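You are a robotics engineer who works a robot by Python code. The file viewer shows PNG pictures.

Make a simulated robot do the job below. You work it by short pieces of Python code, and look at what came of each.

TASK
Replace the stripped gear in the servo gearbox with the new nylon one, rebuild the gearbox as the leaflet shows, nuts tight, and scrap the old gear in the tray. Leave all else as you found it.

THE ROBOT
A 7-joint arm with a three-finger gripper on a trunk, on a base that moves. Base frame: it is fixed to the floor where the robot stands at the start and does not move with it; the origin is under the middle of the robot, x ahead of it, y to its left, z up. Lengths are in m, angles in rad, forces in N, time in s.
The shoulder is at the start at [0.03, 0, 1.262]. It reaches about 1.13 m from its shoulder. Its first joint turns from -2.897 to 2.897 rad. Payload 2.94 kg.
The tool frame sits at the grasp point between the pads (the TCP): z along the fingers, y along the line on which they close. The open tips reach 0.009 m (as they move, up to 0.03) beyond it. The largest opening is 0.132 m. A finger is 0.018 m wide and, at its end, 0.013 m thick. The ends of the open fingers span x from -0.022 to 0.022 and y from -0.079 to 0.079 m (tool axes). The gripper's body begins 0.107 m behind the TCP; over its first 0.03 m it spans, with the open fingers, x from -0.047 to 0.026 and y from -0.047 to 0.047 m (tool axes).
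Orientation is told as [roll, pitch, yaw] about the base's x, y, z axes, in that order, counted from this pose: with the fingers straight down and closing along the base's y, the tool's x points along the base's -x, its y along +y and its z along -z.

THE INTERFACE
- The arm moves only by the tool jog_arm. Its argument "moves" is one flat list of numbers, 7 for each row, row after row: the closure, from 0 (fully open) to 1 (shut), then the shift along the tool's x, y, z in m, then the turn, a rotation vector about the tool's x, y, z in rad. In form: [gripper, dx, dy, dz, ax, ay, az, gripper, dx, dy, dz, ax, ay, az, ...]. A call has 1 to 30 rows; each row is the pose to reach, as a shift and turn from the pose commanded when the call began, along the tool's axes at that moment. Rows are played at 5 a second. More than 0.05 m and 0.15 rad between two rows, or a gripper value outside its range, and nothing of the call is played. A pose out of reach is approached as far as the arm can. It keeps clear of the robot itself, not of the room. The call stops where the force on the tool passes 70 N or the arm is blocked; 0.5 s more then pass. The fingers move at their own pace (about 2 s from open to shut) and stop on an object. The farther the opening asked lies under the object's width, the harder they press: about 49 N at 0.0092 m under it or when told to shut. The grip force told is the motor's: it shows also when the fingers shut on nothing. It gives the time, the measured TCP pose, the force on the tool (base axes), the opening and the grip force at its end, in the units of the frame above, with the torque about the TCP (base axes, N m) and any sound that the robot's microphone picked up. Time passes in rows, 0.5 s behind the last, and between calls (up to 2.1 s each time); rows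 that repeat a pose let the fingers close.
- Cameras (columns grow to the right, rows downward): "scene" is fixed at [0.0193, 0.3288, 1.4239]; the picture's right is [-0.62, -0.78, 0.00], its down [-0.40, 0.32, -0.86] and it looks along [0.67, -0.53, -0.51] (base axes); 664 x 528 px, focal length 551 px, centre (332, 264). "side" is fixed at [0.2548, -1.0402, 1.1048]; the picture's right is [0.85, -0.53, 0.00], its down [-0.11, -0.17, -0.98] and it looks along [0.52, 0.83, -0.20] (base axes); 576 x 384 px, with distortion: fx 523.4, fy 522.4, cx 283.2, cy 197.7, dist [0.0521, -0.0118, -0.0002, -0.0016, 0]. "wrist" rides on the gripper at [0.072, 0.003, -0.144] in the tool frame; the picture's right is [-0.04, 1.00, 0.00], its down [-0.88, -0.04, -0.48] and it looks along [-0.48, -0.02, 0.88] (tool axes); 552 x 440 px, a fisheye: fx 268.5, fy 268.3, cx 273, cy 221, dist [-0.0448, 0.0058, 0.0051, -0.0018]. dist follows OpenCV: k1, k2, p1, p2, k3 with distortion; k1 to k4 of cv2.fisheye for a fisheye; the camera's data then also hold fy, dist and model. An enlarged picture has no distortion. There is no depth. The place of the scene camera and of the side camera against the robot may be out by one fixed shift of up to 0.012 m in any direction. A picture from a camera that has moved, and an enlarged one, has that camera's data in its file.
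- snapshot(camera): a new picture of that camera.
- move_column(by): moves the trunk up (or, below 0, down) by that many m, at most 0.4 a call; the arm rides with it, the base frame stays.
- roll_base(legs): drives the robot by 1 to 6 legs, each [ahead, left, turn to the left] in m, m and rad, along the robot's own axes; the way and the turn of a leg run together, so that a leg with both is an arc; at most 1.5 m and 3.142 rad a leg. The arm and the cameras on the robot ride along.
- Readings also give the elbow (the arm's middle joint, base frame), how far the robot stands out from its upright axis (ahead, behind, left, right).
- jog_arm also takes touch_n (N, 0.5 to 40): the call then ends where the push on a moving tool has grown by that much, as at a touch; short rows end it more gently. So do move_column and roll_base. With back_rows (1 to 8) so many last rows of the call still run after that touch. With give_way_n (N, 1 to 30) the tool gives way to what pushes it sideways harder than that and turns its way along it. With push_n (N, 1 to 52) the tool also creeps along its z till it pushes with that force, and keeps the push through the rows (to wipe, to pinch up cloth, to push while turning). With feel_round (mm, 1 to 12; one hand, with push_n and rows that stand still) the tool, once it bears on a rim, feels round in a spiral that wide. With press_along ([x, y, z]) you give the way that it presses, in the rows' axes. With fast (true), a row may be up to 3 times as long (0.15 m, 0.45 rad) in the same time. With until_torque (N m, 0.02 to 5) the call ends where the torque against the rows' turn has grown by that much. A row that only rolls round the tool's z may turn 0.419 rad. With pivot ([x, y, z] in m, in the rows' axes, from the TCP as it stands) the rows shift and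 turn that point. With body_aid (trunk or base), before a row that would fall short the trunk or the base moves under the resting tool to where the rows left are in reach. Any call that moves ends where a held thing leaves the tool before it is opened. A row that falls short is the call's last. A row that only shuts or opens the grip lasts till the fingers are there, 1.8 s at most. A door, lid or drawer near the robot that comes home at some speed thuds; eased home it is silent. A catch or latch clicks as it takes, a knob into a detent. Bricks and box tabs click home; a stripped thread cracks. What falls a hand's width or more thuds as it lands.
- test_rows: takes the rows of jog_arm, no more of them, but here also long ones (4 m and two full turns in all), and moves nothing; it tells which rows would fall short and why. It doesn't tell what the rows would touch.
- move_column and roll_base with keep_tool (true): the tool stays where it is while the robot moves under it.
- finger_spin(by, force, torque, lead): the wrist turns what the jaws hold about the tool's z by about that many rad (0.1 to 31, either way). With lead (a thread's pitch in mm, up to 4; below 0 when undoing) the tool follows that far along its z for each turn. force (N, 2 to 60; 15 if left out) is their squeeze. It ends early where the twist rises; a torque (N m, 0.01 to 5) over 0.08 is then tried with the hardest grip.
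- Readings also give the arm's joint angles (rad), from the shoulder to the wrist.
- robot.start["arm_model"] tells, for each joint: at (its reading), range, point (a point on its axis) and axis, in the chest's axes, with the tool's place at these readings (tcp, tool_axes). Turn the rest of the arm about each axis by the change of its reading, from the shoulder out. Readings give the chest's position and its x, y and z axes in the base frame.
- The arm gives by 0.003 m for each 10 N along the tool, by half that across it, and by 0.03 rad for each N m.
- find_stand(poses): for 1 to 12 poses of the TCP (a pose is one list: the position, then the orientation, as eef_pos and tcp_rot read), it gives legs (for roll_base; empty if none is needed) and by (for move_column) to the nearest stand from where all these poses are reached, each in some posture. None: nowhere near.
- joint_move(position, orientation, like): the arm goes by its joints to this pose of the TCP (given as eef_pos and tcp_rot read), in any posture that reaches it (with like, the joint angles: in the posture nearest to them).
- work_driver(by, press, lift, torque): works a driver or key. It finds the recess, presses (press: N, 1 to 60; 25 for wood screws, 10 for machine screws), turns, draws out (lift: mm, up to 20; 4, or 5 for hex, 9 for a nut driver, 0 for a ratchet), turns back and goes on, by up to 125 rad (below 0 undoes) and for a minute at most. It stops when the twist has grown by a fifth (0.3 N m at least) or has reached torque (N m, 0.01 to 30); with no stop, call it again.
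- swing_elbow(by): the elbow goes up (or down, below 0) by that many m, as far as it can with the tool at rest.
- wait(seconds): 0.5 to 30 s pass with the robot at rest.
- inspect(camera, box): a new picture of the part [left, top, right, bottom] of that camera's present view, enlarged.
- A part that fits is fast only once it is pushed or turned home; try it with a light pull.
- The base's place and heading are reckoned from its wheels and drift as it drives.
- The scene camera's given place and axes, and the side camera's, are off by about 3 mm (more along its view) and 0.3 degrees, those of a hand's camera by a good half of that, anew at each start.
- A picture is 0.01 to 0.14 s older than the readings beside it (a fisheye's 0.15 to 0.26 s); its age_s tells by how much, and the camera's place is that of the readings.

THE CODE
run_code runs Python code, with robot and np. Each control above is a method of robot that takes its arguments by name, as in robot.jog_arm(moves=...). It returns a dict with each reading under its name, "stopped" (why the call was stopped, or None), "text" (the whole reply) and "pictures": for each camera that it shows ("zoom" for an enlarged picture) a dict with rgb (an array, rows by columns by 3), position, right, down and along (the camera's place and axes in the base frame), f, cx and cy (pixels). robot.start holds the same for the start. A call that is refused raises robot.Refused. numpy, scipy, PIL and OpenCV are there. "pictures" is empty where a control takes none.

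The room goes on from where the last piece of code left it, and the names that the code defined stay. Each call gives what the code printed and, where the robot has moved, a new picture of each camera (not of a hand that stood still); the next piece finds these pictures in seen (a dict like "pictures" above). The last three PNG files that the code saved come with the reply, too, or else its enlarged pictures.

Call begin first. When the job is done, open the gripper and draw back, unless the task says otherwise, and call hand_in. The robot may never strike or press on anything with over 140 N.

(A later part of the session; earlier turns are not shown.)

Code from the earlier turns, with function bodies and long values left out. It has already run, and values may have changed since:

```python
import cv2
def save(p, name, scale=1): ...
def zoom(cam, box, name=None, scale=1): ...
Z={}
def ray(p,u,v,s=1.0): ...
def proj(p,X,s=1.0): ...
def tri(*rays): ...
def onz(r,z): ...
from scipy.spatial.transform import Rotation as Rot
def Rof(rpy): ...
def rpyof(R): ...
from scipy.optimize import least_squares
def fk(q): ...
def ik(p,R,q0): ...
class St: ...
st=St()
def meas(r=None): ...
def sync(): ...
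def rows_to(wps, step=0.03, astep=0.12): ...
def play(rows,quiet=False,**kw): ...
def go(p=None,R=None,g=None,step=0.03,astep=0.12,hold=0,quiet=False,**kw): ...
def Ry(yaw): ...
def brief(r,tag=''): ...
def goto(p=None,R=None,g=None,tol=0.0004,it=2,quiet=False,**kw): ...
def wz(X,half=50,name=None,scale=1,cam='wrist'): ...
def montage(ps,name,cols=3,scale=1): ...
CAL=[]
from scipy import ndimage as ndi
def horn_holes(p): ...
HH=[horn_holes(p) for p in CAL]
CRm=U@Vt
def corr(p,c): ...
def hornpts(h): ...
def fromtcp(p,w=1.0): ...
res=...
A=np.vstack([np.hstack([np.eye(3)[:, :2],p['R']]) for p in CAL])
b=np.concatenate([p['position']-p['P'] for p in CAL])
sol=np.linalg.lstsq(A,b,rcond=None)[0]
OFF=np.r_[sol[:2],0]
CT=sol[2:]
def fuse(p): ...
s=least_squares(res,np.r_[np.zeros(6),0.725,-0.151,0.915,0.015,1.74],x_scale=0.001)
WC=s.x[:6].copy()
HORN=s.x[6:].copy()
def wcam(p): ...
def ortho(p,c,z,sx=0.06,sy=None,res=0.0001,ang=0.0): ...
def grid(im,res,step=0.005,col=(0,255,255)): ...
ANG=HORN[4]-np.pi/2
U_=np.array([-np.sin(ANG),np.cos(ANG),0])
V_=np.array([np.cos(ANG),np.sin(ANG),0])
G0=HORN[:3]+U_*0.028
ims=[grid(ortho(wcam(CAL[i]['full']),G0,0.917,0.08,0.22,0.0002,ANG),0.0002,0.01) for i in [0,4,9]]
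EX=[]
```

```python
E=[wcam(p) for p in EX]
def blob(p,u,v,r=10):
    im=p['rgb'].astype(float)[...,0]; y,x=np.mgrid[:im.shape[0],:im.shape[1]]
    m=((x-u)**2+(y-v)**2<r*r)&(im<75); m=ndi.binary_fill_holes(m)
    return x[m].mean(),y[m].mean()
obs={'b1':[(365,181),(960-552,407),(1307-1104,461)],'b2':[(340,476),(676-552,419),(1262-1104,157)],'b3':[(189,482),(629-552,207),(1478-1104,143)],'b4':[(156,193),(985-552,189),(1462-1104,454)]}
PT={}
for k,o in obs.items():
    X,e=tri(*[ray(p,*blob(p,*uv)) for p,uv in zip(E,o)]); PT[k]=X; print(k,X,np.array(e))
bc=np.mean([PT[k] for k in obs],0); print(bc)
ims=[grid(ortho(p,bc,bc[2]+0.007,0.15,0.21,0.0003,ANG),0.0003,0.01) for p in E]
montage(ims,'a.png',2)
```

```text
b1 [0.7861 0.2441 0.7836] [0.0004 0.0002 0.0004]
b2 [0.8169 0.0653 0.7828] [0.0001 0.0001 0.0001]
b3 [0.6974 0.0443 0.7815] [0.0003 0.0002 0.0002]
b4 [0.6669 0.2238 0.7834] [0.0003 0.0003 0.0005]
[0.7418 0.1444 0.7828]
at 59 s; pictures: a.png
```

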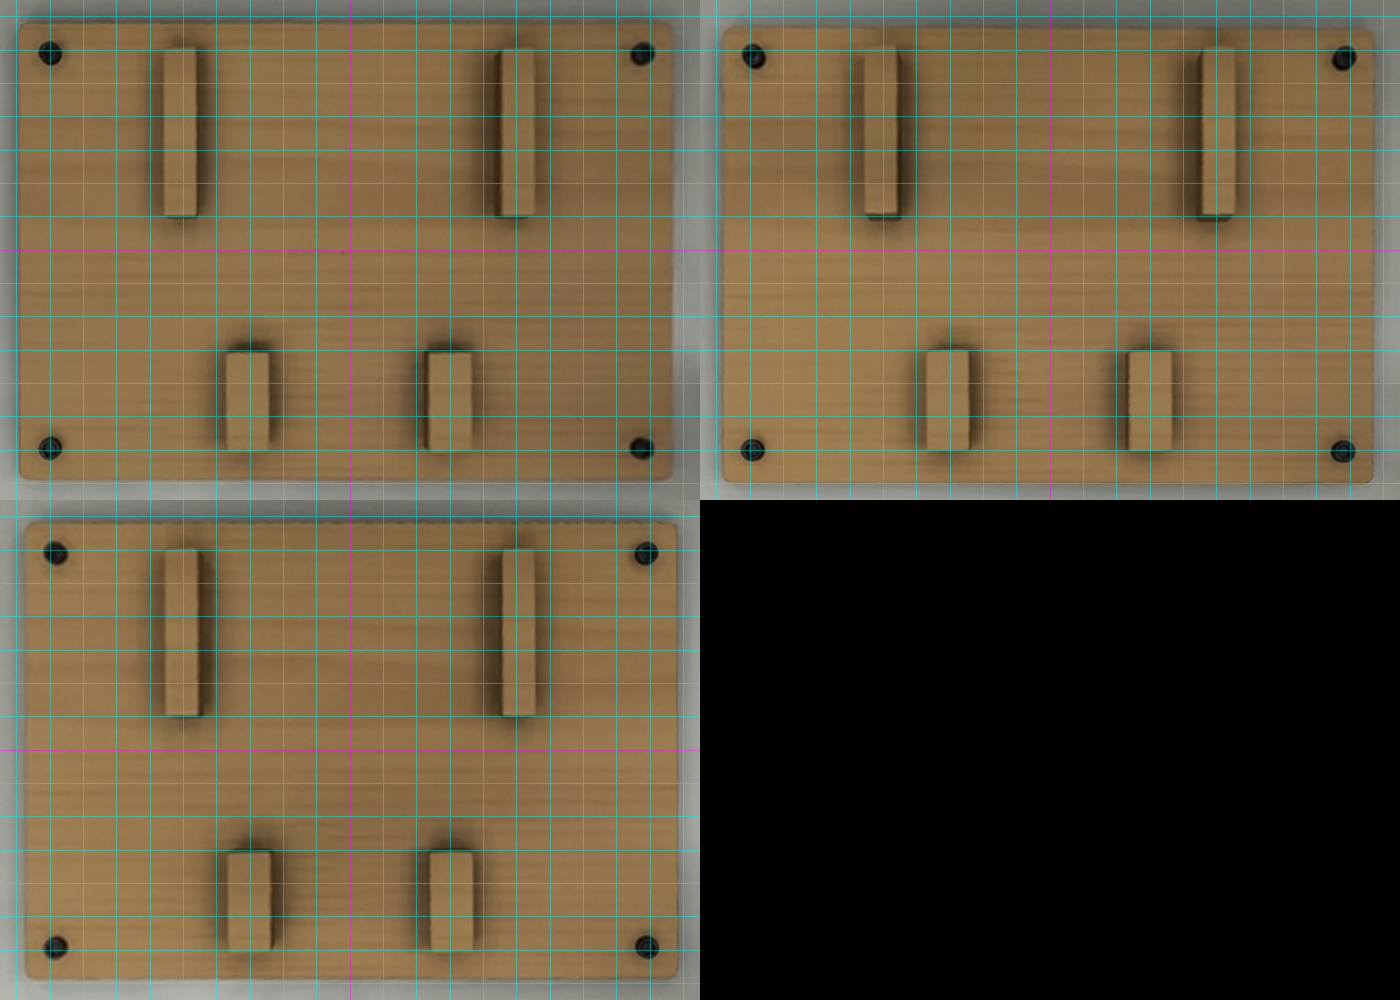

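```python
G0=HORN[:3]+U_*0.028; G0[2]=0
def G(u,v,z): return G0+U_*u+V_*v+np.array([0,0,z])
hp=hornpts(HORN)
sc_h=[(585,147),(662,156),(682,193),(625,223),(547,214),(528,176)]
sd_h=[(485,135),(518,120),(606,117),(659,129),(629,144),(540,147)]
def corrf(p,c):
    q=dict(p); A=np.array([p['right'],p['down'],p['along']]).T; U,_,Vt=np.linalg.svd(A); A=U@Vt
    q['position']=p['position']+c[:3]; A2=Rot.from_rotvec(c[3:6]).as_matrix()@A
    q['right'],q['down'],q['along']=A2.T
    return q
def near(uv,us):
    o=[]
    d=np.mean(uv,0)-np.mean(us,0)
    for u in us:
        k=np.argmin(np.linalg.norm(uv-d-u,axis=1)); o+=list(uv[k]-u)
    return o
def res2(x):
    cs,cd,zn,ul,ur,zb=x[:6],x[6:12],x[12],x[13],x[14],x[15]
    a=corrf(Z['s1'],cs); b=corrf(Z['d1'],cd); c=corrf(Z['s2'],cs)
    o=near(proj(a,hp,1.5),sc_h)+near(proj(b,hp,1.8),sd_h)
    N=[G(ul,0,zn),G(ur,0,zn)]
    o+=list((proj(a,N,1.5)-[(201,384),(779,86)]).ravel())+list((proj(b,N,1.8)-[(237,49),(753,158)]).ravel())
    B=np.array([PT[k] for k in ['b1','b2','b3','b4']]); B=bc+(B-bc)*0.99; B[:,2]=zb
    o+=list((proj(c,B,1.5)-[(90,433),(651,130),(889,303),(314,656)]).ravel()/3)
    o+=[(ul-0.078)/0.0005,(ur+0.078)/0.0005]
    o+=list((cs[:3]-cd[:3])/0.004)+list(cs[:3]/0.015)+list(cs[3:]/0.005)+list(cd[3:]/0.005)
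    return np.array(o)
s2=least_squares(res2,np.r_[np.zeros(12),0.917,0.078,-0.078,0.783],x_scale=0.001); print(s2.x); print(s2.fun.round(1))
CS,CD=s2.x[:6],s2.x[6:12]
def scam(p): return corrf(p,CS)
def dcam(p): return corrf(p,CD)
def elev(p,c,w=0.06,h=0.06,res=0.0001):
    # vertical plane through c, facing the camera
    d=c-p['position']; d[2]=0; d/=np.linalg.norm(d); rt=np.array([d[1],-d[0],0])
    n=int(round(h/res)); m=int(round(w/res))
    a=(n/2-0.5-np.arange(n))*res; b=(np.arange(m)-m/2+0.5)*res
    A,B=np.meshgrid(a,b,indexing='ij')
    X=(c+A[...,None]*np.array([0,0,1.])+B[...,None]*rt).reshape(-1,3)
    uv=proj(p,X).reshape(n,m,2).astype(np.float32)
    return cv2.remap(np.ascontiguousarray(p['rgb']),uv[...,0],uv[...,1],cv2.INTER_CUBIC)
b=dcam(Z['d1'])
ims=[grid(elev(b,G(u,0,0.875),0.05,0.10,0.0001),0.0001,0.005) for u in [0.078,-0.028,-0.078]]
montage(ims,'a.png',3)
```

```text
[-0.0125 -0.001  -0.009  -0.005   0.0033 -0.0003 -0.012   0.001  -0.007   0.0027 -0.0021  0.0001  0.9173  0.0776 -0.0785  0.7858]
[ 0.2  0.1 -0.7 -0.6 -0.   0.2  0.1  0.2  0.4  0.5  0.3  0.1  0.5 -0.   0.9  0.2 -1.   0.2  1.  -0.3 -0.6 -0.3  0.1 -0.1 -0.1  0.2 -0.3 -0.6 -0.3  0.1 -0.7
  0.3  0.2 -0.2 -0.2  0.4  0.2  0.2 -0.1 -0.4 -0.8 -1.  -0.1 -0.5 -0.5 -0.8 -0.1 -0.6 -1.   0.7 -0.1  0.5 -0.4  0. ]
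at 59 s; pictures: a.png
```

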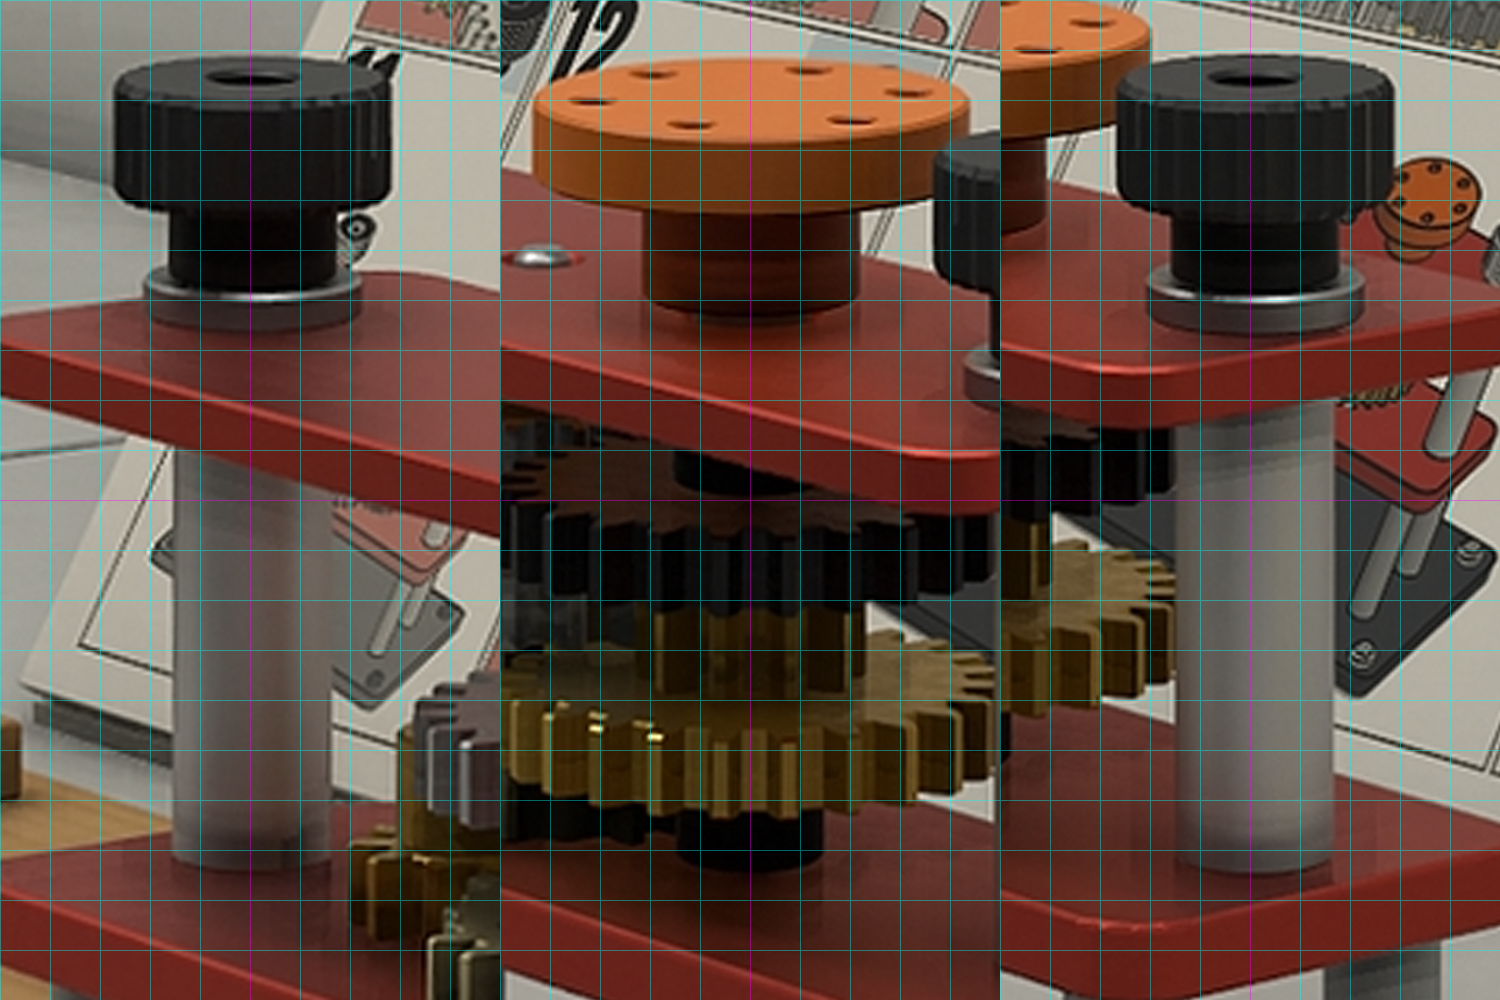

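```python
YAW=ANG+np.pi/2; RV=Ry(YAW); RU=Ry(ANG)
def gof(w): return float(np.clip(1-w/0.132,0,1))
def ext(w): return 0.030-(0.0609-np.sqrt(0.0609**2-(w/2-0.020)**2))
def F(r=None):
    r=r or st.r; return np.array(r.get('mean force',r['force']))
def wait(s=1.0,quiet=False):
    r=robot.wait(seconds=s); st.r=r
    if not quiet: brief(r,'wait')
    return r
def toG(p): d=np.array(p)-G0; return np.array([d@U_,d@V_,p[2]])
def touch_down(dist,step=0.0005,n=2.0,quiet=False):
    return go(st.cp-[0,0,dist],step=step,touch_n=n,quiet=quiet)
go([0.72,0.15,1.0],quiet=True)
goto(G(0.036,0,0.98),RV,gof(0.024))
goto(G(0.036,0,0.9315),RV)
r=touch_down(0.014); r=wait(1.0); print(toG(r['eef_pos']))
p=wz(G(0.036,0,0.9),48,cam='side'); q=wz(G(0.036,0,0.9),55,cam='scene')
save(p,'a.png',1.8); save(q,'b.png',1.5)
```

```text
t63.3 p [ 0.7158 -0.0883  0.9789] rot [ 0.002 -0.005  1.742] F [0.  0.3 0.1] T [0.02 0.   0.01] open 0.0239 ff 0.1 | stop: None
 t65.2 p [ 0.7139 -0.0867  0.9309] rot [-0.005 -0.002  1.741] F [-0.1 -0.5  0.1] T [ 0.04 -0.03 -0.01] open 0.0239 ff 0.1 | stop: None
 t68.9 p [ 0.7152 -0.086   0.9225] rot [-0.005 -0.002  1.741] F [-0.3  1.3  1.8] T [-0.04  0.03 -0.01] open 0.0239 ff 0.1 | stop: stopped in row 16: the force on the tool changed by as much as was asked; the commanded pose now lies on the row's line, as far along as the tool got
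    >> stopped in row 16: the force on the tool changed by as much as was asked; the commanded pose now lies on the row's line, as far along as the tool got
wait t69.9 p [ 0.7152 -0.086   0.9225] rot [-0.005 -0.002  1.741] F [0.39 0.73 1.65] T [-0.01  0.   -0.01] open 0.0239 ff 0.1 | stop: None
[0.037  0.0002 0.9225]
at 70 s; pictures: scene, wrist, side, a.png, b.png
```

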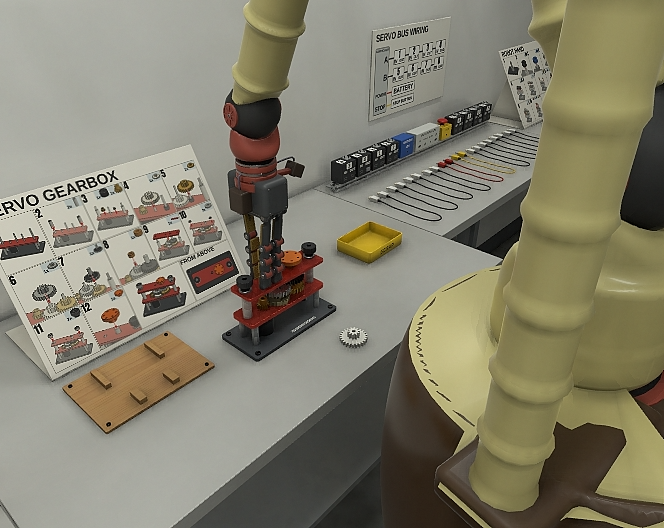

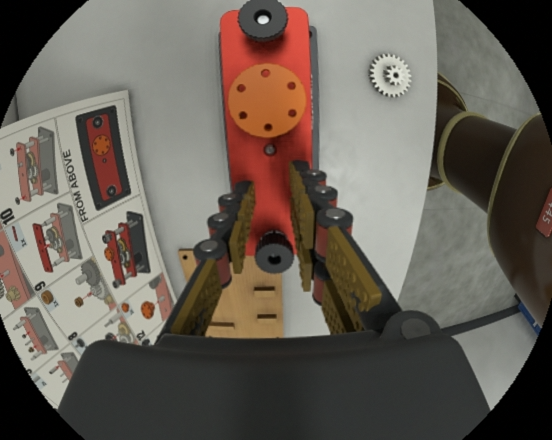

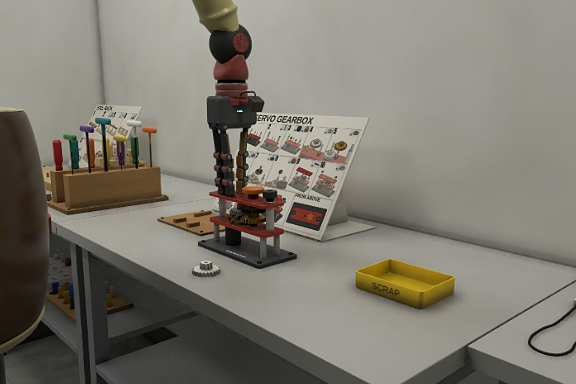

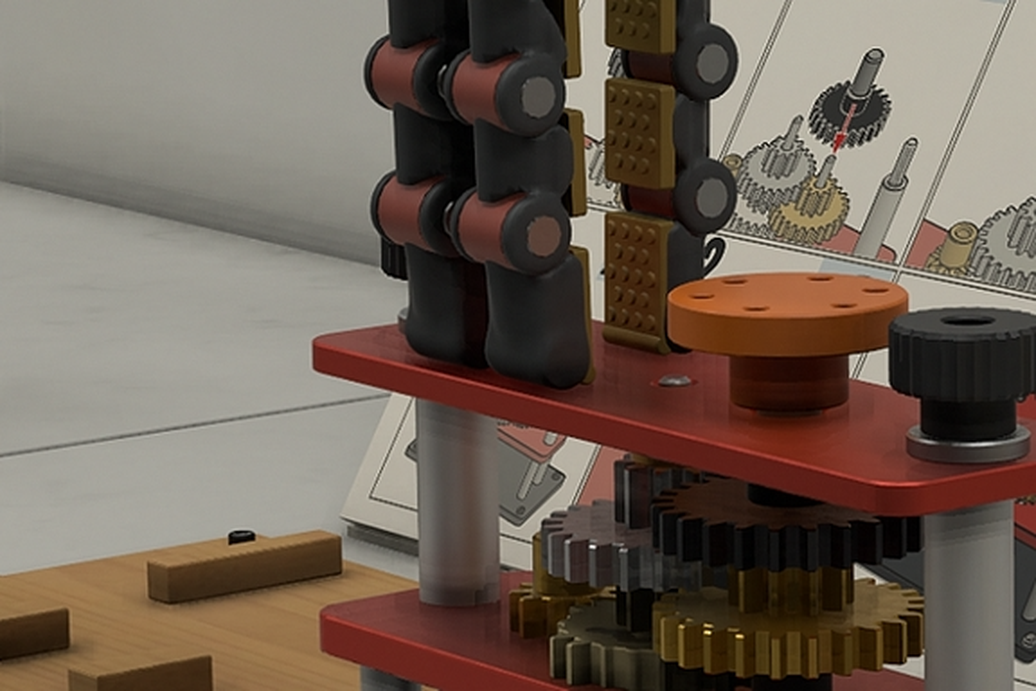

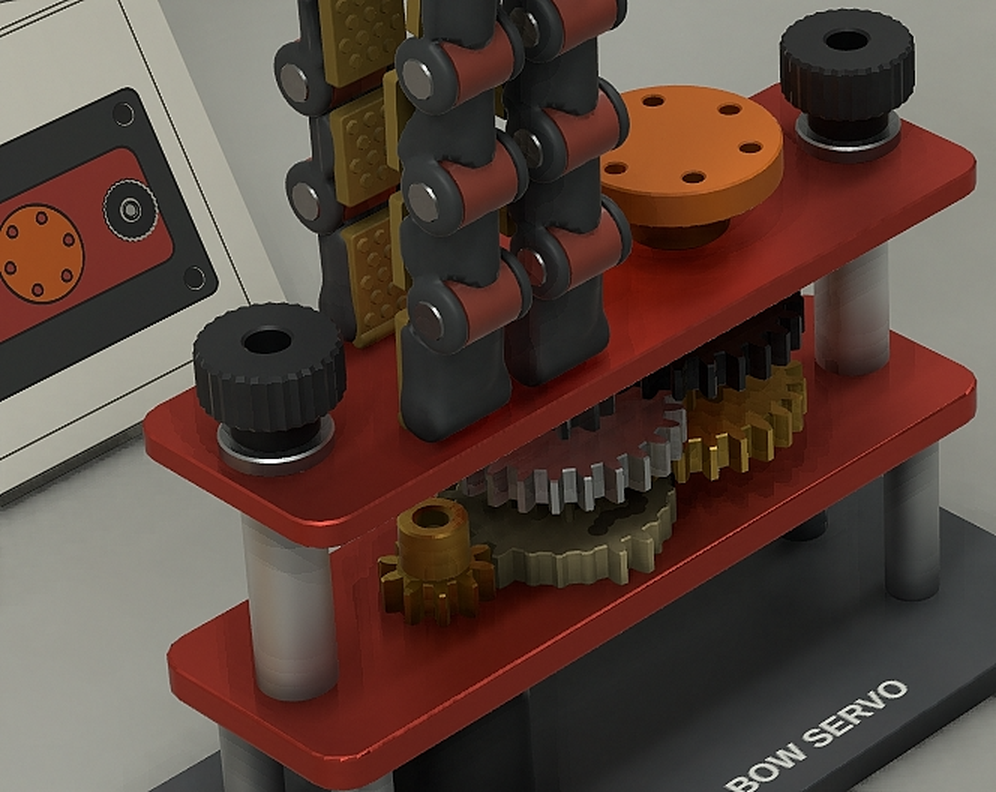

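```python
def play(rows,quiet=False,**kw):
    while rows:
        ch,rows=rows[:30],rows[30:]
        mv=[]
        for p,R,g in ch:
            mv+=[float(g)]+list(map(float,st.cR.T@(p-st.cp)))+list(map(float,Rot.from_matrix(st.cR.T@R).as_rotvec()))
        p_old,R_old=st.cp.copy(),st.cR.copy()
        r=robot.jog_arm(moves=mv,**kw); st.r=r; st.g=ch[-1][2]
        if r['stopped'] and 'lies on the row' in r['stopped'] and 'push_n' not in kw:
            d=ch[-1][0]-p_old; L=np.linalg.norm(d); P,Rm=meas()
            if L>1e-6 and np.allclose(ch[-1][1],R_old,atol=1e-6):
                d/=L; st.cp=p_old+d*np.clip((P-p_old)@d,0,L)
            else: sync()
            break
        if r['stopped'] or 'push_n' in kw or 'give_way_n' in kw:
            sync()
            if r['stopped']: break
        else: st.cp,st.cR=ch[-1][0],ch[-1][1]
    if not quiet: brief(r)
    return r
def blend(a=0.4):
    P,Rm=meas(); st.cp=st.cp+a*(P-st.cp); st.cR=st.cR@Rot.from_rotvec(a*Rot.from_matrix(st.cR.T@Rm).as_rotvec()).as_matrix()
def mv(p=None,R=None,g=None,a=0.3,**kw):
    # free move, then nudge the belief of the commanded pose toward the reading
    kw.setdefault('hold',1)
    r=go(p,R,g,**kw)
    if not r['stopped']: blend(a)
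    return r
def brief(r,tag=''):
    print(tag,'t%.0f'%r['t'],'G',toG(r['eef_pos']),'rot',np.array(r['tcp_rot']),'F',F(r),'T',np.array(r['ft_torque']),'open %.4f'%r['opening'],'ff %.1f'%r['finger_force'])
    known=('t:','eef_pos','tcp_rot','force:','ft_torque','opening','finger_force','joint angles','elbow','trunk travel','robot x','stands out','chest','joints allow','mean force')
    for l in r['text'].split('\n'):
        if l.strip() and not l.startswith(known): print('    >>',l)
def tcam(p): return corr(fromtcp(p,1.0),WC)
def look(z,half=48,size=0.06,res=0.0001,c=None):
    # wrist picture, rectified on plane z, centred on the tool's axis; picture up=+V, left=+U
    P,R=meas(); ax=P+R[:,2]*((z-P[2])/R[2,2])
    p=wz(ax if c is None else c,half); q=tcam(p); q['ax']=ax
    return q,ortho(q,ax if c is None else c,z,size,size,res,ANG)
mv(st.cp+[0,0,0.04],RV)
mv(G(-0.028,0,0.965),RV,gof(0.056),hold=3)
mv(G(-0.028,0,0.95),RV)
q,im=look(0.915)
hh=horn_holes(q); X=np.mean([onz(ray(q,*uv),0.915) for uv in hh],0); print(len(hh),toG(X),toG(q['ax']))
montage([q['rgb'],grid(im,0.0001)],'a.png',2)
```

```text
t71 G [0.0394 0.0018 0.9643] rot [ 0.006 -0.001  1.741] F [ 0.   0.  -0.8] T [0.01 0.   0.01] open 0.0239 ff 0.1
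 t73 G [-0.0292 -0.0028  0.9657] rot [ 0.008 -0.001  1.744] F [ 0.16 -0.25 -0.12] T [ 0.03 -0.04 -0.04] open 0.0561 ff 0.1
 t74 G [-0.0275 -0.0008  0.9488] rot [-0.001  0.     1.741] F [ 0.  -0.8 -0.5] T [ 0.   -0.01 -0.01] open 0.0561 ff 0.1
6 [-0.0297  0.0012  0.915 ] [-0.0275 -0.0008  0.915 ]
at 74 s; pictures: scene, wrist, side, a.png
```

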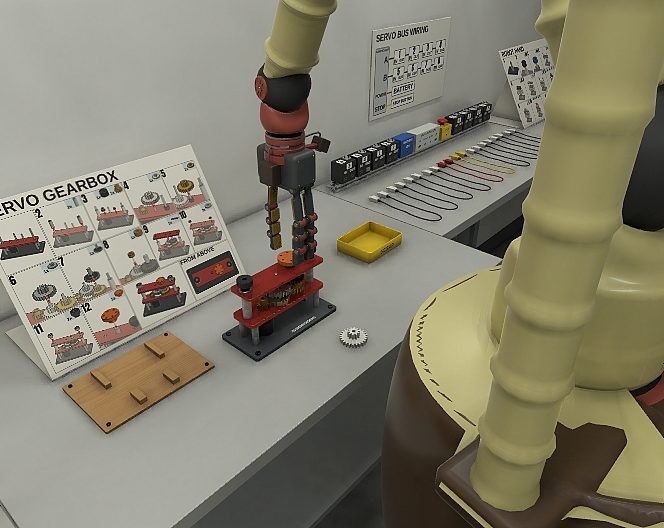

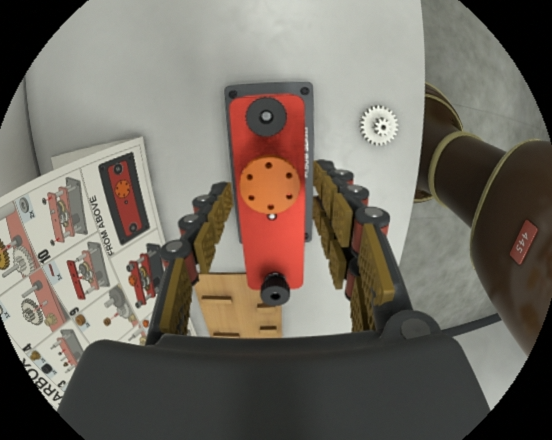

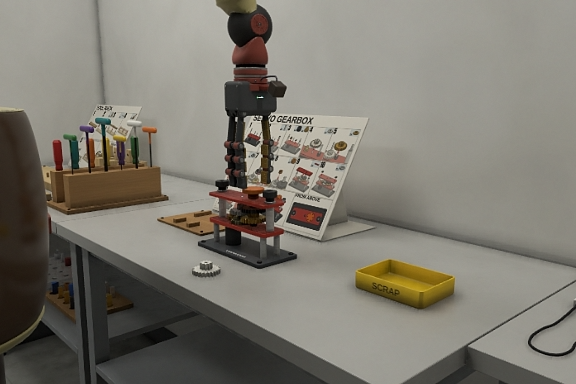

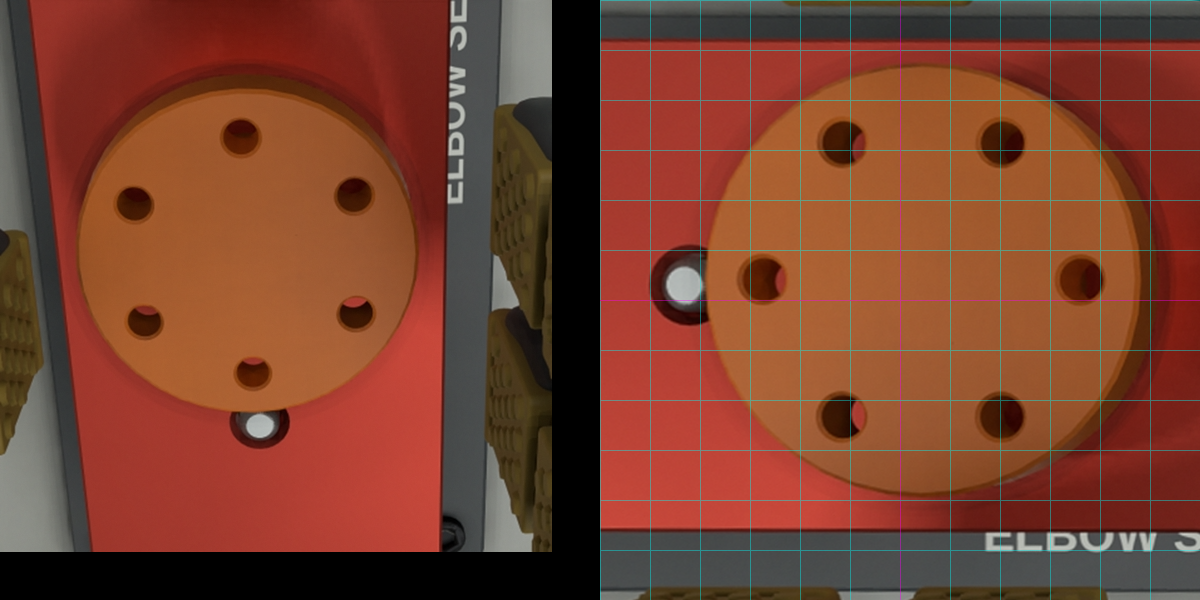

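```python
def horn_rel(z=0.915):
    q,im=look(z); hh=horn_holes(q); Xs=np.array([onz(ray(q,*uv),z) for uv in hh]); X=Xs.mean(0)
    return (toG(X)-toG(q['ax']))[:2], np.linalg.norm(Xs-X,axis=1).mean(), q
def show(tag):
    d,rad,q=horn_rel(); camtcp=q['P']*0
    raw=robot.snapshot(camera='wrist')['pictures']['wrist']; A=np.array([raw['right'],raw['down'],raw['along']]).T; Rc=A@CRm.T; Pc=raw['position']-OFF-Rc@CT
    print(tag,'cmd',(toG(st.cp)*1000).round(1),'read',(toG(q['P'])*1000).round(1),'camread',(toG(Pc)*1000).round(1),'vis',((np.array([-0.028,0])-d)*1000).round(2),'rad',round(rad*1000,2),rpyof(q['R'])[:2],rpyof(Rc)[:2].round(4))
show('now'); wait(1.0,True); show('wait')
for du,dv in [(-2,1.5),(0,0),(0.5,0),(0.5,0),(-0.5,0),(-0.5,0),(0,0.5),(0,0.5),(0,-0.5),(0,-0.5),(0,-2),(0,2)]:
    go(st.cp+(U_*du+V_*dv)/1000,hold=1,quiet=True); show(f'{du},{dv}')
wait(2.0,True); show('wait')
```

```text
now cmd [-27.9  -0.2 949.6] read [-27.5  -0.8 948.8] camread [-26.4  -1.3 950.3] vis [-25.81  -1.99] rad 15.84 [-0.001  0.   ] [-0.0023  0.0005]
wait cmd [-27.9  -0.2 949.6] read [-27.6  -0.6 948.8] camread [-26.4  -1.1 950.3] vis [-26.09  -1.22] rad 15.85 [-0.001  0.   ] [-0.0025  0.0005]
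-2,1.5 cmd [-29.9   1.3 949.6] read [-29.6   2.5 951.6] camread [-28.6   1.5 949.3] vis [-29.98  -0.18] rad 16.18 [-0.001 -0.001] [-0.0018  0.0007]
0,0 cmd [-29.9   1.3 949.6] read [-29.5   2.3 951.4] camread [-28.5   1.3 949.2] vis [-29.96   0.82] rad 16.13 [-0.001  0.   ] [-0.0016  0.001 ]
0.5,0 cmd [-29.4   1.3 949.6] read [-29.4   2.3 951.4] camread [-28.5   1.3 949.2] vis [-29.91   0.72] rad 16.09 [-0.003  0.001] [-0.0016  0.001 ]
0.5,0 cmd [-28.9   1.3 949.6] read [-29.1   1.3 951.1] camread [-29.1   1.1 949.2] vis [-29.8    0.72] rad 16.06 [-0.003  0.001] [-0.0006  0.0006]
-0.5,0 cmd [-29.4   1.3 949.6] read [-29.3   1.8 951.4] camread [-29.3   1.5 949.5] vis [-29.59   0.71] rad 16.13 [0. 0.] [-0.0007  0.0006]
-0.5,0 cmd [-29.9   1.3 949.6] read [-31.2   0.7 950.4] camread [-29.5   1.1 949.5] vis [-30.12   0.47] rad 16.0 [-0.001  0.001] [-0.003   0.0002]
0,0.5 cmd [-29.9   1.8 949.6] read [-31.2   0.6 950.4] camread [-29.5   1.  949.5] vis [-30.58   0.93] rad 16.06 [-0.001  0.001] [-0.0031  0.0003]
0,0.5 cmd [-29.9   2.3 949.6] read [-30.1   2.8 949.2] camread [-31.1   0.3 949.7] vis [-29.6    1.99] rad 15.93 [-0.002  0.   ] [-0.0014 -0.0002]
0,-0.5 cmd [-29.9   1.8 949.6] read [-30.3   1.4 951.5] camread [-29.7   0.5 950.4] vis [-30.4    2.04] rad 16.14 [-0.002  0.   ] [-0.002   0.0015]
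0,-0.5 cmd [-29.9   1.3 949.6] read [-29.8   1.3 951. ] camread [-29.2   0.4 949.9] vis [-30.13   1.1 ] rad 16.03 [-0.002  0.002] [-0.0021  0.0015]
0,-2 cmd [-29.9  -0.7 949.6] read [-29.8  -1.  948.3] camread [-30.7  -1.3 948.9] vis [-28.99  -0.35] rad 15.85 [-0.002  0.002] [-0.0028  0.0006]
0,2 cmd [-29.9   1.3 949.6] read [-30.6   1.3 949.9] camread [-30.7   0.8 950.1] vis [-30.06  -0.64] rad 16.01 [-0.001  0.001] [-0.001   0.0012]
wait cmd [-29.9   1.3 949.6] read [-30.7   1.1 949.9] camread [-30.8   0.6 950.1] vis [-30.66   0.11] rad 16.01 [-0.003  0.001] [-0.0012  0.0011]
at 84 s; pictures: scene, wrist, side, 189_zoom.png, 193_zoom.png, 197_zoom.png
```

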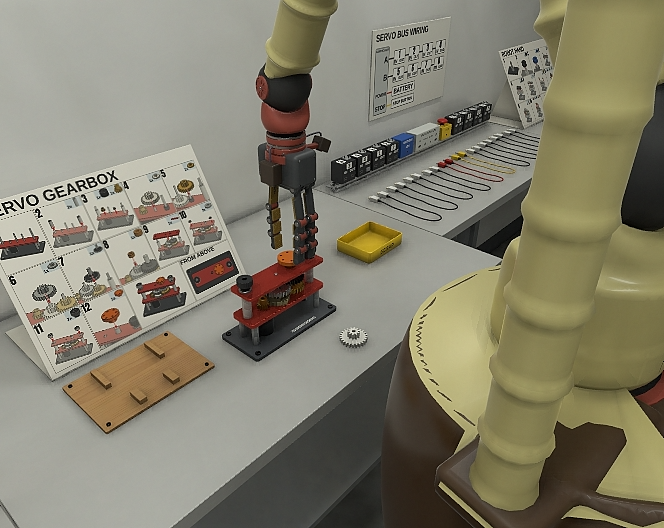

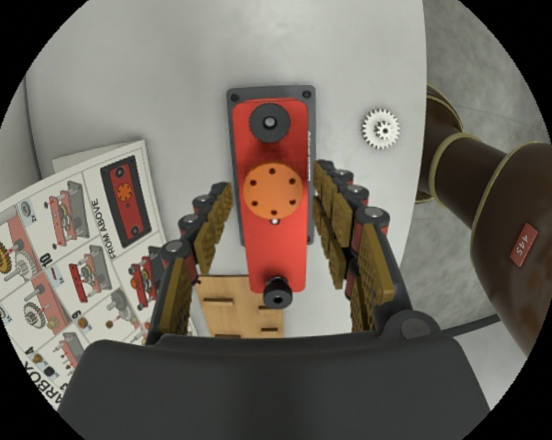

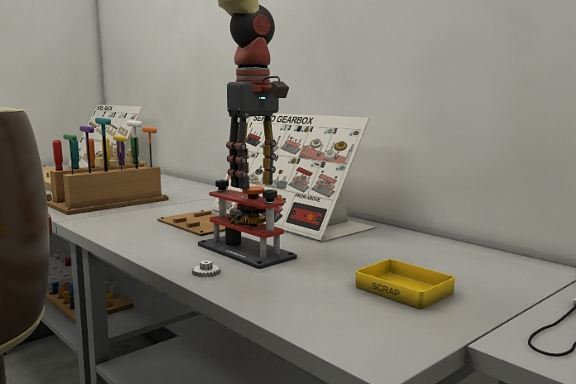

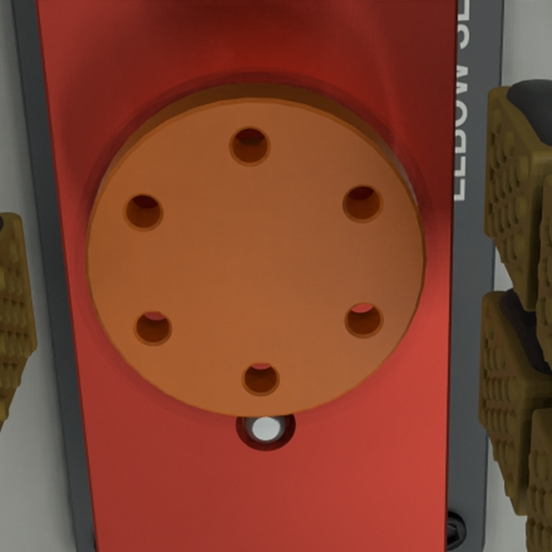

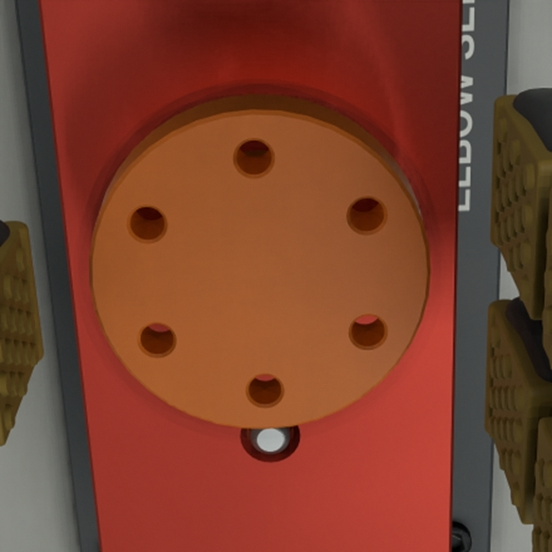

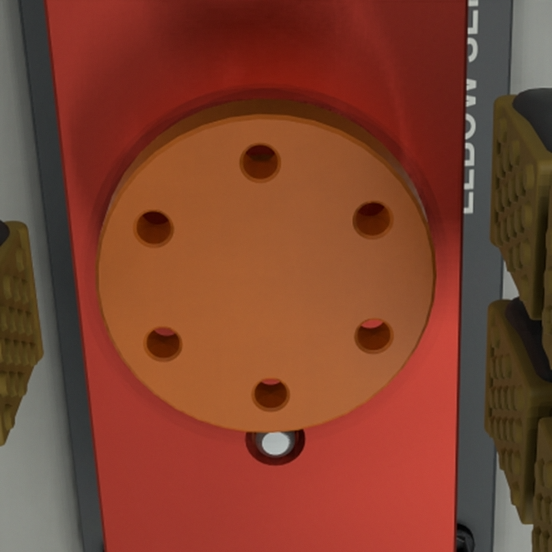

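```python
st.n=3
def camread(r=None):
    raw=robot.snapshot(camera='wrist')['pictures']['wrist']; A=np.array([raw['right'],raw['down'],raw['along']]).T; U,_,Vt=np.linalg.svd(A); Rc=U@Vt@CRm.T
    return raw['position']-OFF-Rc@CT,Rc
def meas2():
    P,R=meas(); Pc,Rc=camread()
    return (P+Pc)/2, R@Rot.from_rotvec(0.5*Rot.from_matrix(R.T@Rc).as_rotvec()).as_matrix()
def sync():
    st.cp,st.cR=meas2(); st.n=1
def blend():
    st.n+=1; a=max(1/st.n,0.08)
    P,Rm=meas2(); st.cp=st.cp+a*(P-st.cp); st.cR=st.cR@Rot.from_rotvec(a*Rot.from_matrix(st.cR.T@Rm).as_rotvec()).as_matrix()
def mv(p=None,R=None,g=None,settle=0.7,quiet=False,**kw):
    r=go(p,R,g,quiet=True,**kw)
    if r['stopped']: brief(r,'STOP'); return r
    if settle: r=wait(settle,True); blend()
    if not quiet: brief(r)
    return r
def ccam(p,P=None,R=None):
    q=dict(p); P=st.cp if P is None else P; R=st.cR if R is None else R
    q['position']=P+R@CT; q['right'],q['down'],q['along']=(R@CRm).T; q['P'],q['R']=P.copy(),R.copy()
    return corr(q,WC)
def look(z,half=48,size=0.06,res=0.0001,c=None):
    P,R=st.cp,st.cR; ax=P+R[:,2]*((z-P[2])/R[2,2])
    p=wz(ax if c is None else c,half); q=ccam(p); q['ax']=ax
    return q,ortho(q,ax if c is None else c,z,size,size,res,ANG)
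st.cp=st.cp+[0,0,0.0005]; st.cR=Rof(rpyof(st.cR)+[-0.0015,0.0005,0]); st.n=8
for tgt in [G(-0.028,0,0.95),G(-0.028,0,0.9335)]:
    mv(tgt,RV,step=0.01)
    d,rad,q=horn_rel(); print('horn minus axis mm',d*1000,rad,toG(st.cp))
montage([q['rgb'],grid(look(0.915)[1],0.0001)],'a.png',2)
```

```text
t85 G [-0.0273 -0.001   0.9496] rot [-0.001  0.     1.742] F [-0.23 -0.12  0.16] T [-0.02 -0.01 -0.02] open 0.0561 ff 0.0
horn minus axis mm [0.8587 1.0977] 0.016022584330151985 [-0.028  -0.0001  0.95  ]
 t86 G [-0.0278  0.0012  0.9329] rot [-0.001 -0.002  1.744] F [-0.12 -0.01  0.17] T [ 0.   -0.01  0.02] open 0.0561 ff 0.0
horn minus axis mm [-0.4161 -0.4131] 0.01606804956935014 [-0.028   0.0001  0.9334]
at 86 s; pictures: scene, wrist, side, a.png
```

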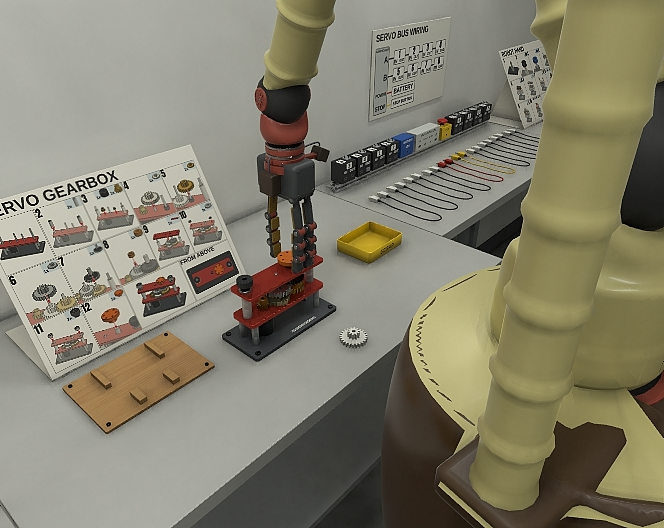

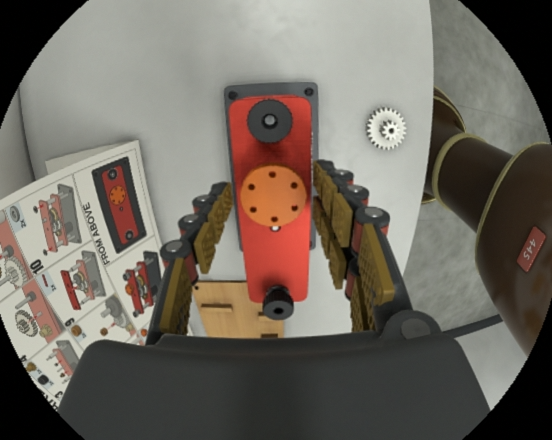

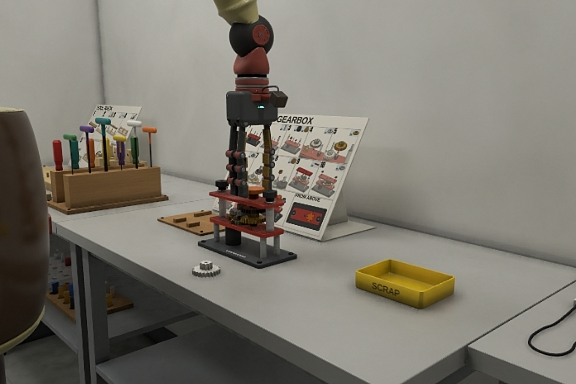

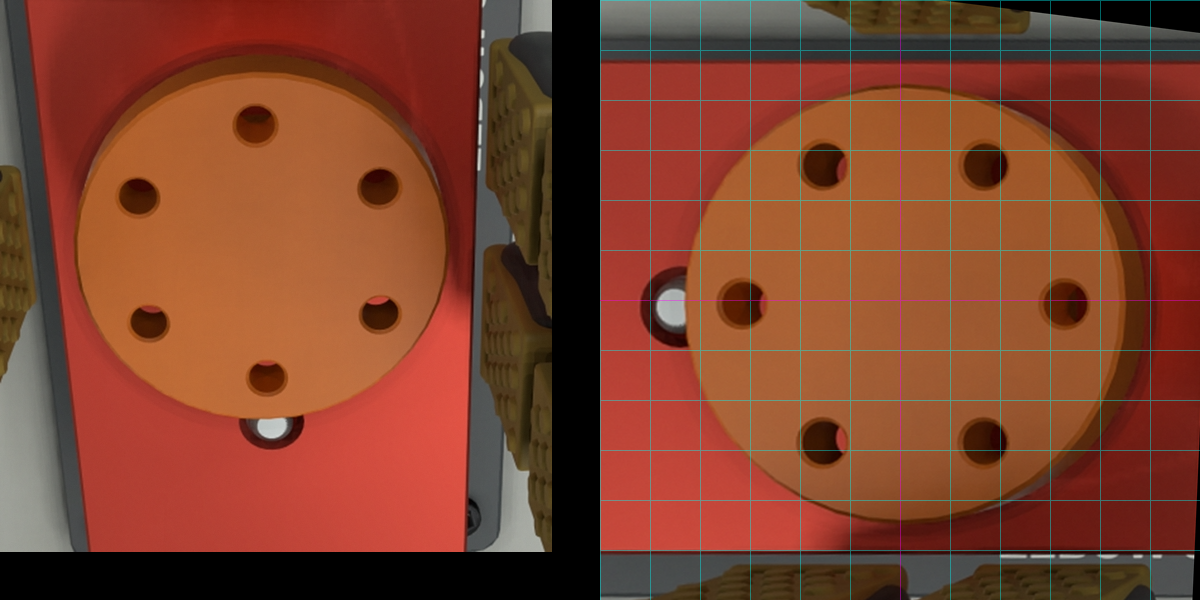

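```python
def FG(r=None): f=F(r); return np.array([f@U_,f@V_,f[2]])
def brief(r,tag=''):
    print(tag,'t%.0f'%r['t'],'G',(toG(r['eef_pos'])*1000).round(1),'cmd',(toG(st.cp)*1000).round(1),'rot',np.array(r['tcp_rot']),'Fuvz',FG(r).round(1),'T',np.array(r['ft_torque']),'open %.1f'%(r['opening']*1000),'ff %.1f'%r['finger_force'])
    known=('t:','eef_pos','tcp_rot','force:','ft_torque','opening','finger_force','joint angles','elbow','trunk travel','robot x','stands out','chest','joints allow','mean force')
    for l in r['text'].split('\n'):
        if l.strip() and not l.startswith(known): print('    >>',l)
def grip(w):
    r=go(g=gof(w),hold=3,quiet=True); r=wait(0.7,True); brief(r,'grip'); return r
grip(0.038)
d,rad,q=horn_rel(); print('horn minus axis mm',d*1000,rad)
REF={'horn':q}
for i in range(3):
    r=go(st.cp+[0,0,0.001],step=0.0005,hold=3)
def both(X,hs=55,hd=48,n1='a.png',n2='b.png'):
    a=scam(wz(X+[0.012,0.001,0.009],hs,cam='scene')); b=dcam(wz(X+[0.012,0,0.007],hd,cam='side'))
    if n1: save(a,n1,1.3)
    if n2: save(b,n2,1.5)
    return a,b
both(G(-0.028,0,0.905));
```

```text
grip t89 G [-27.5   1.3 932.6] cmd [-28.    0.1 933.4] rot [-0.001 -0.002  1.744] Fuvz [-0.   0.1 -0.1] T [-0.05 -0.06  0.01] open 42.7 ff 19.1
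horn minus axis mm [-0.3781  0.0204] 0.016068445615763892
 t90 G [-28.7  -0.4 933.4] cmd [-28.    0.1 934.4] rot [-0.003 -0.002  1.744] Fuvz [-0.2  1.5 -0.1] T [ 0.02 -0.14  0.03] open 42.7 ff 18.7
 t91 G [-26.9   0.2 933.7] cmd [-28.    0.1 935.4] rot [-0.001 -0.002  1.744] Fuvz [ 0.   0.5 -1.7] T [0.03 0.   0.03] open 42.7 ff 19.1
 t92 G [-26.8   0.2 933.8] cmd [-28.    0.1 936.4] rot [-0.003 -0.002  1.744] Fuvz [-1.   0.5 -5.7] T [ 0.   -0.11  0.01] open 42.7 ff 18.6
at 92 s; pictures: scene, wrist, side, a.png, b.png
```

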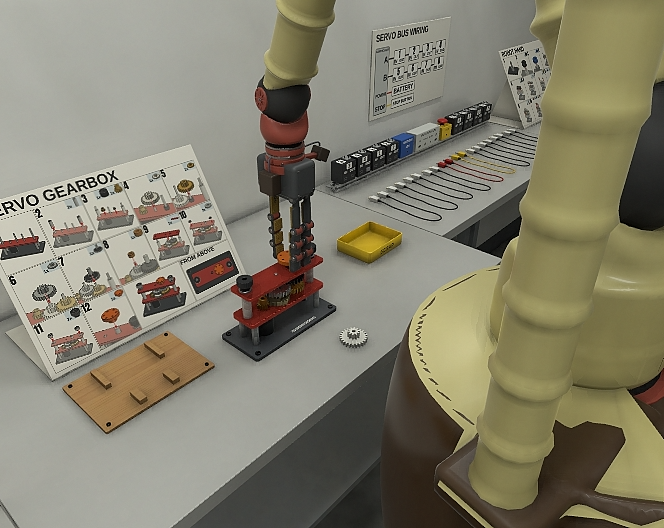

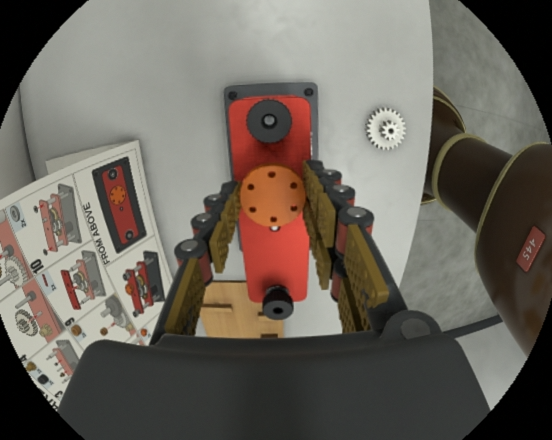

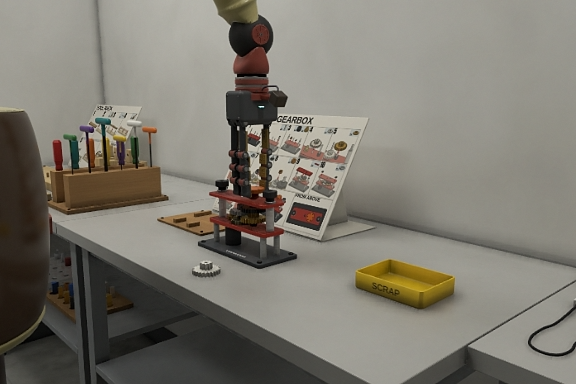

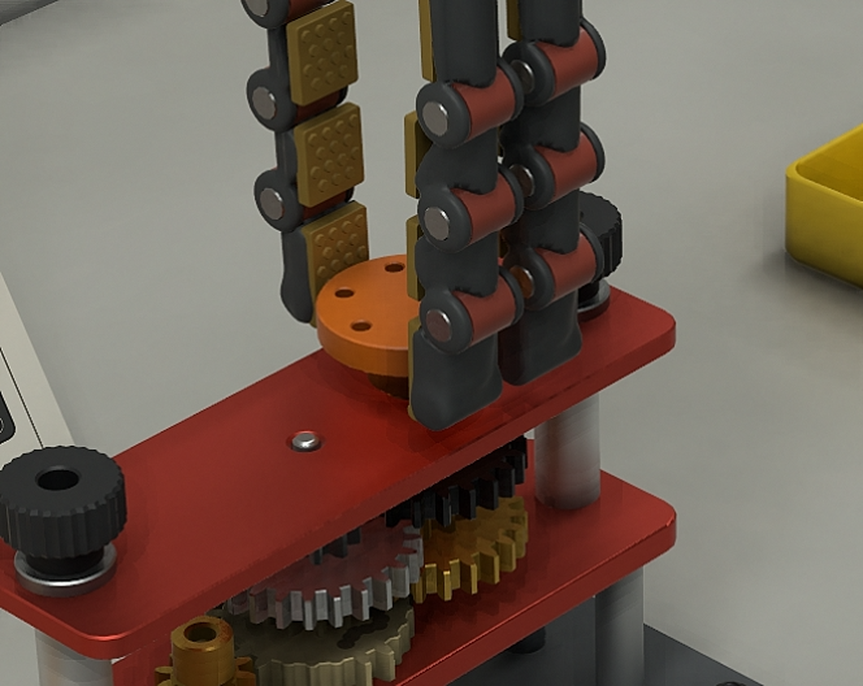

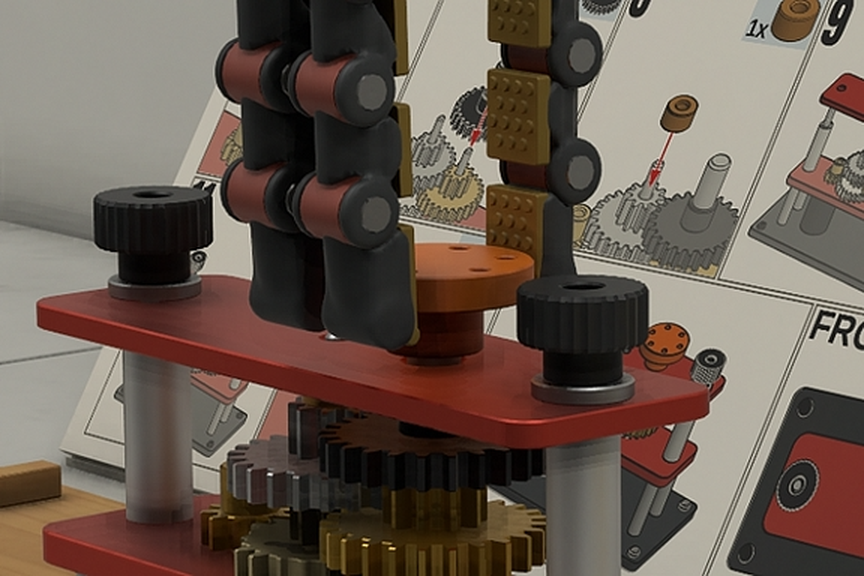

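```python
grip(0.034)
for i in range(10):
    r=go(st.cp+[0,0,0.0015],step=0.0005,hold=3)
    if F()[2]<-28 or r['stopped']: break
both(G(-0.028,0,0.905));
```

```text
grip t94 G [-26.7   0.3 933.8] cmd [-28.    0.1 936.4] rot [ 0.    -0.003  1.744] Fuvz [-1.6  1.  -6.9] T [-0.01 -0.13  0.01] open 42.7 ff 36.9
 t95 G [-26.8   0.2 938.4] cmd [-28.    0.1 937.9] rot [ 0.003 -0.006  1.744] Fuvz [ 0.2  1.2 -0.3] T [ 0.01 -0.02 -0.02] open 42.7 ff 37.2
    >> heard: pop
 t97 G [-28.3  -0.5 937.8] cmd [-28.    0.1 939.4] rot [ 0.003 -0.006  1.744] Fuvz [-0.3  0.6 -0.1] T [ 0.   -0.02  0.02] open 42.7 ff 37.4
 t98 G [-28.   -0.2 940.7] cmd [-28.    0.1 940.9] rot [ 0.003 -0.006  1.744] Fuvz [ 0.1 -0.2  0.2] T [-0.01 -0.01 -0.02] open 42.7 ff 37.3
 t99 G [-28.1  -0.3 940.4] cmd [-28.    0.1 942.4] rot [ 0.003 -0.004  1.744] Fuvz [-1.2  0.4 -0.6] T [-0.03 -0.04 -0.02] open 42.7 ff 37.8
 t101 G [-28.1   0.8 943.9] cmd [-28.    0.1 943.9] rot [ 0.003 -0.006  1.744] Fuvz [-0.2 -0.2  0.1] T [-0.01 -0.04 -0.02] open 42.7 ff 37.1
 t102 G [-28.1   0.9 943.9] cmd [-28.    0.1 945.4] rot [ 0.003 -0.006  1.744] Fuvz [-0.1  0.2 -0.1] T [ 0.01  0.01 -0.02] open 42.7 ff 37.3
 t103 G [-27.6   0.5 945.4] cmd [-28.    0.1 946.9] rot [ 0.003 -0.006  1.744] Fuvz [ 0.4  0.1 -0.3] T [-0.02  0.02  0.  ] open 42.7 ff 37.1
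 t104 G [-27.3  -1.  947. ] cmd [-28.    0.1 948.4] rot [ 0.003 -0.006  1.744] Fuvz [ 0.2 -0.3 -0.3] T [-0.01  0.02  0.  ] open 42.7 ff 37.1
 t106 G [-28.6   0.8 949.2] cmd [-28.    0.1 949.9] rot [ 0.003 -0.006  1.744] Fuvz [-0.2  0.3 -0.5] T [-0.02  0.01 -0.05] open 42.7 ff 37.5
 t107 G [-27.8  -0.8 950.5] cmd [-28.    0.1 951.4] rot [ 0.003 -0.006  1.744] Fuvz [-0.2  0.6  0.2] T [0.   0.03 0.01] open 42.7 ff 37.8
at 107 s; pictures: scene, wrist, side, a.png, b.png
```

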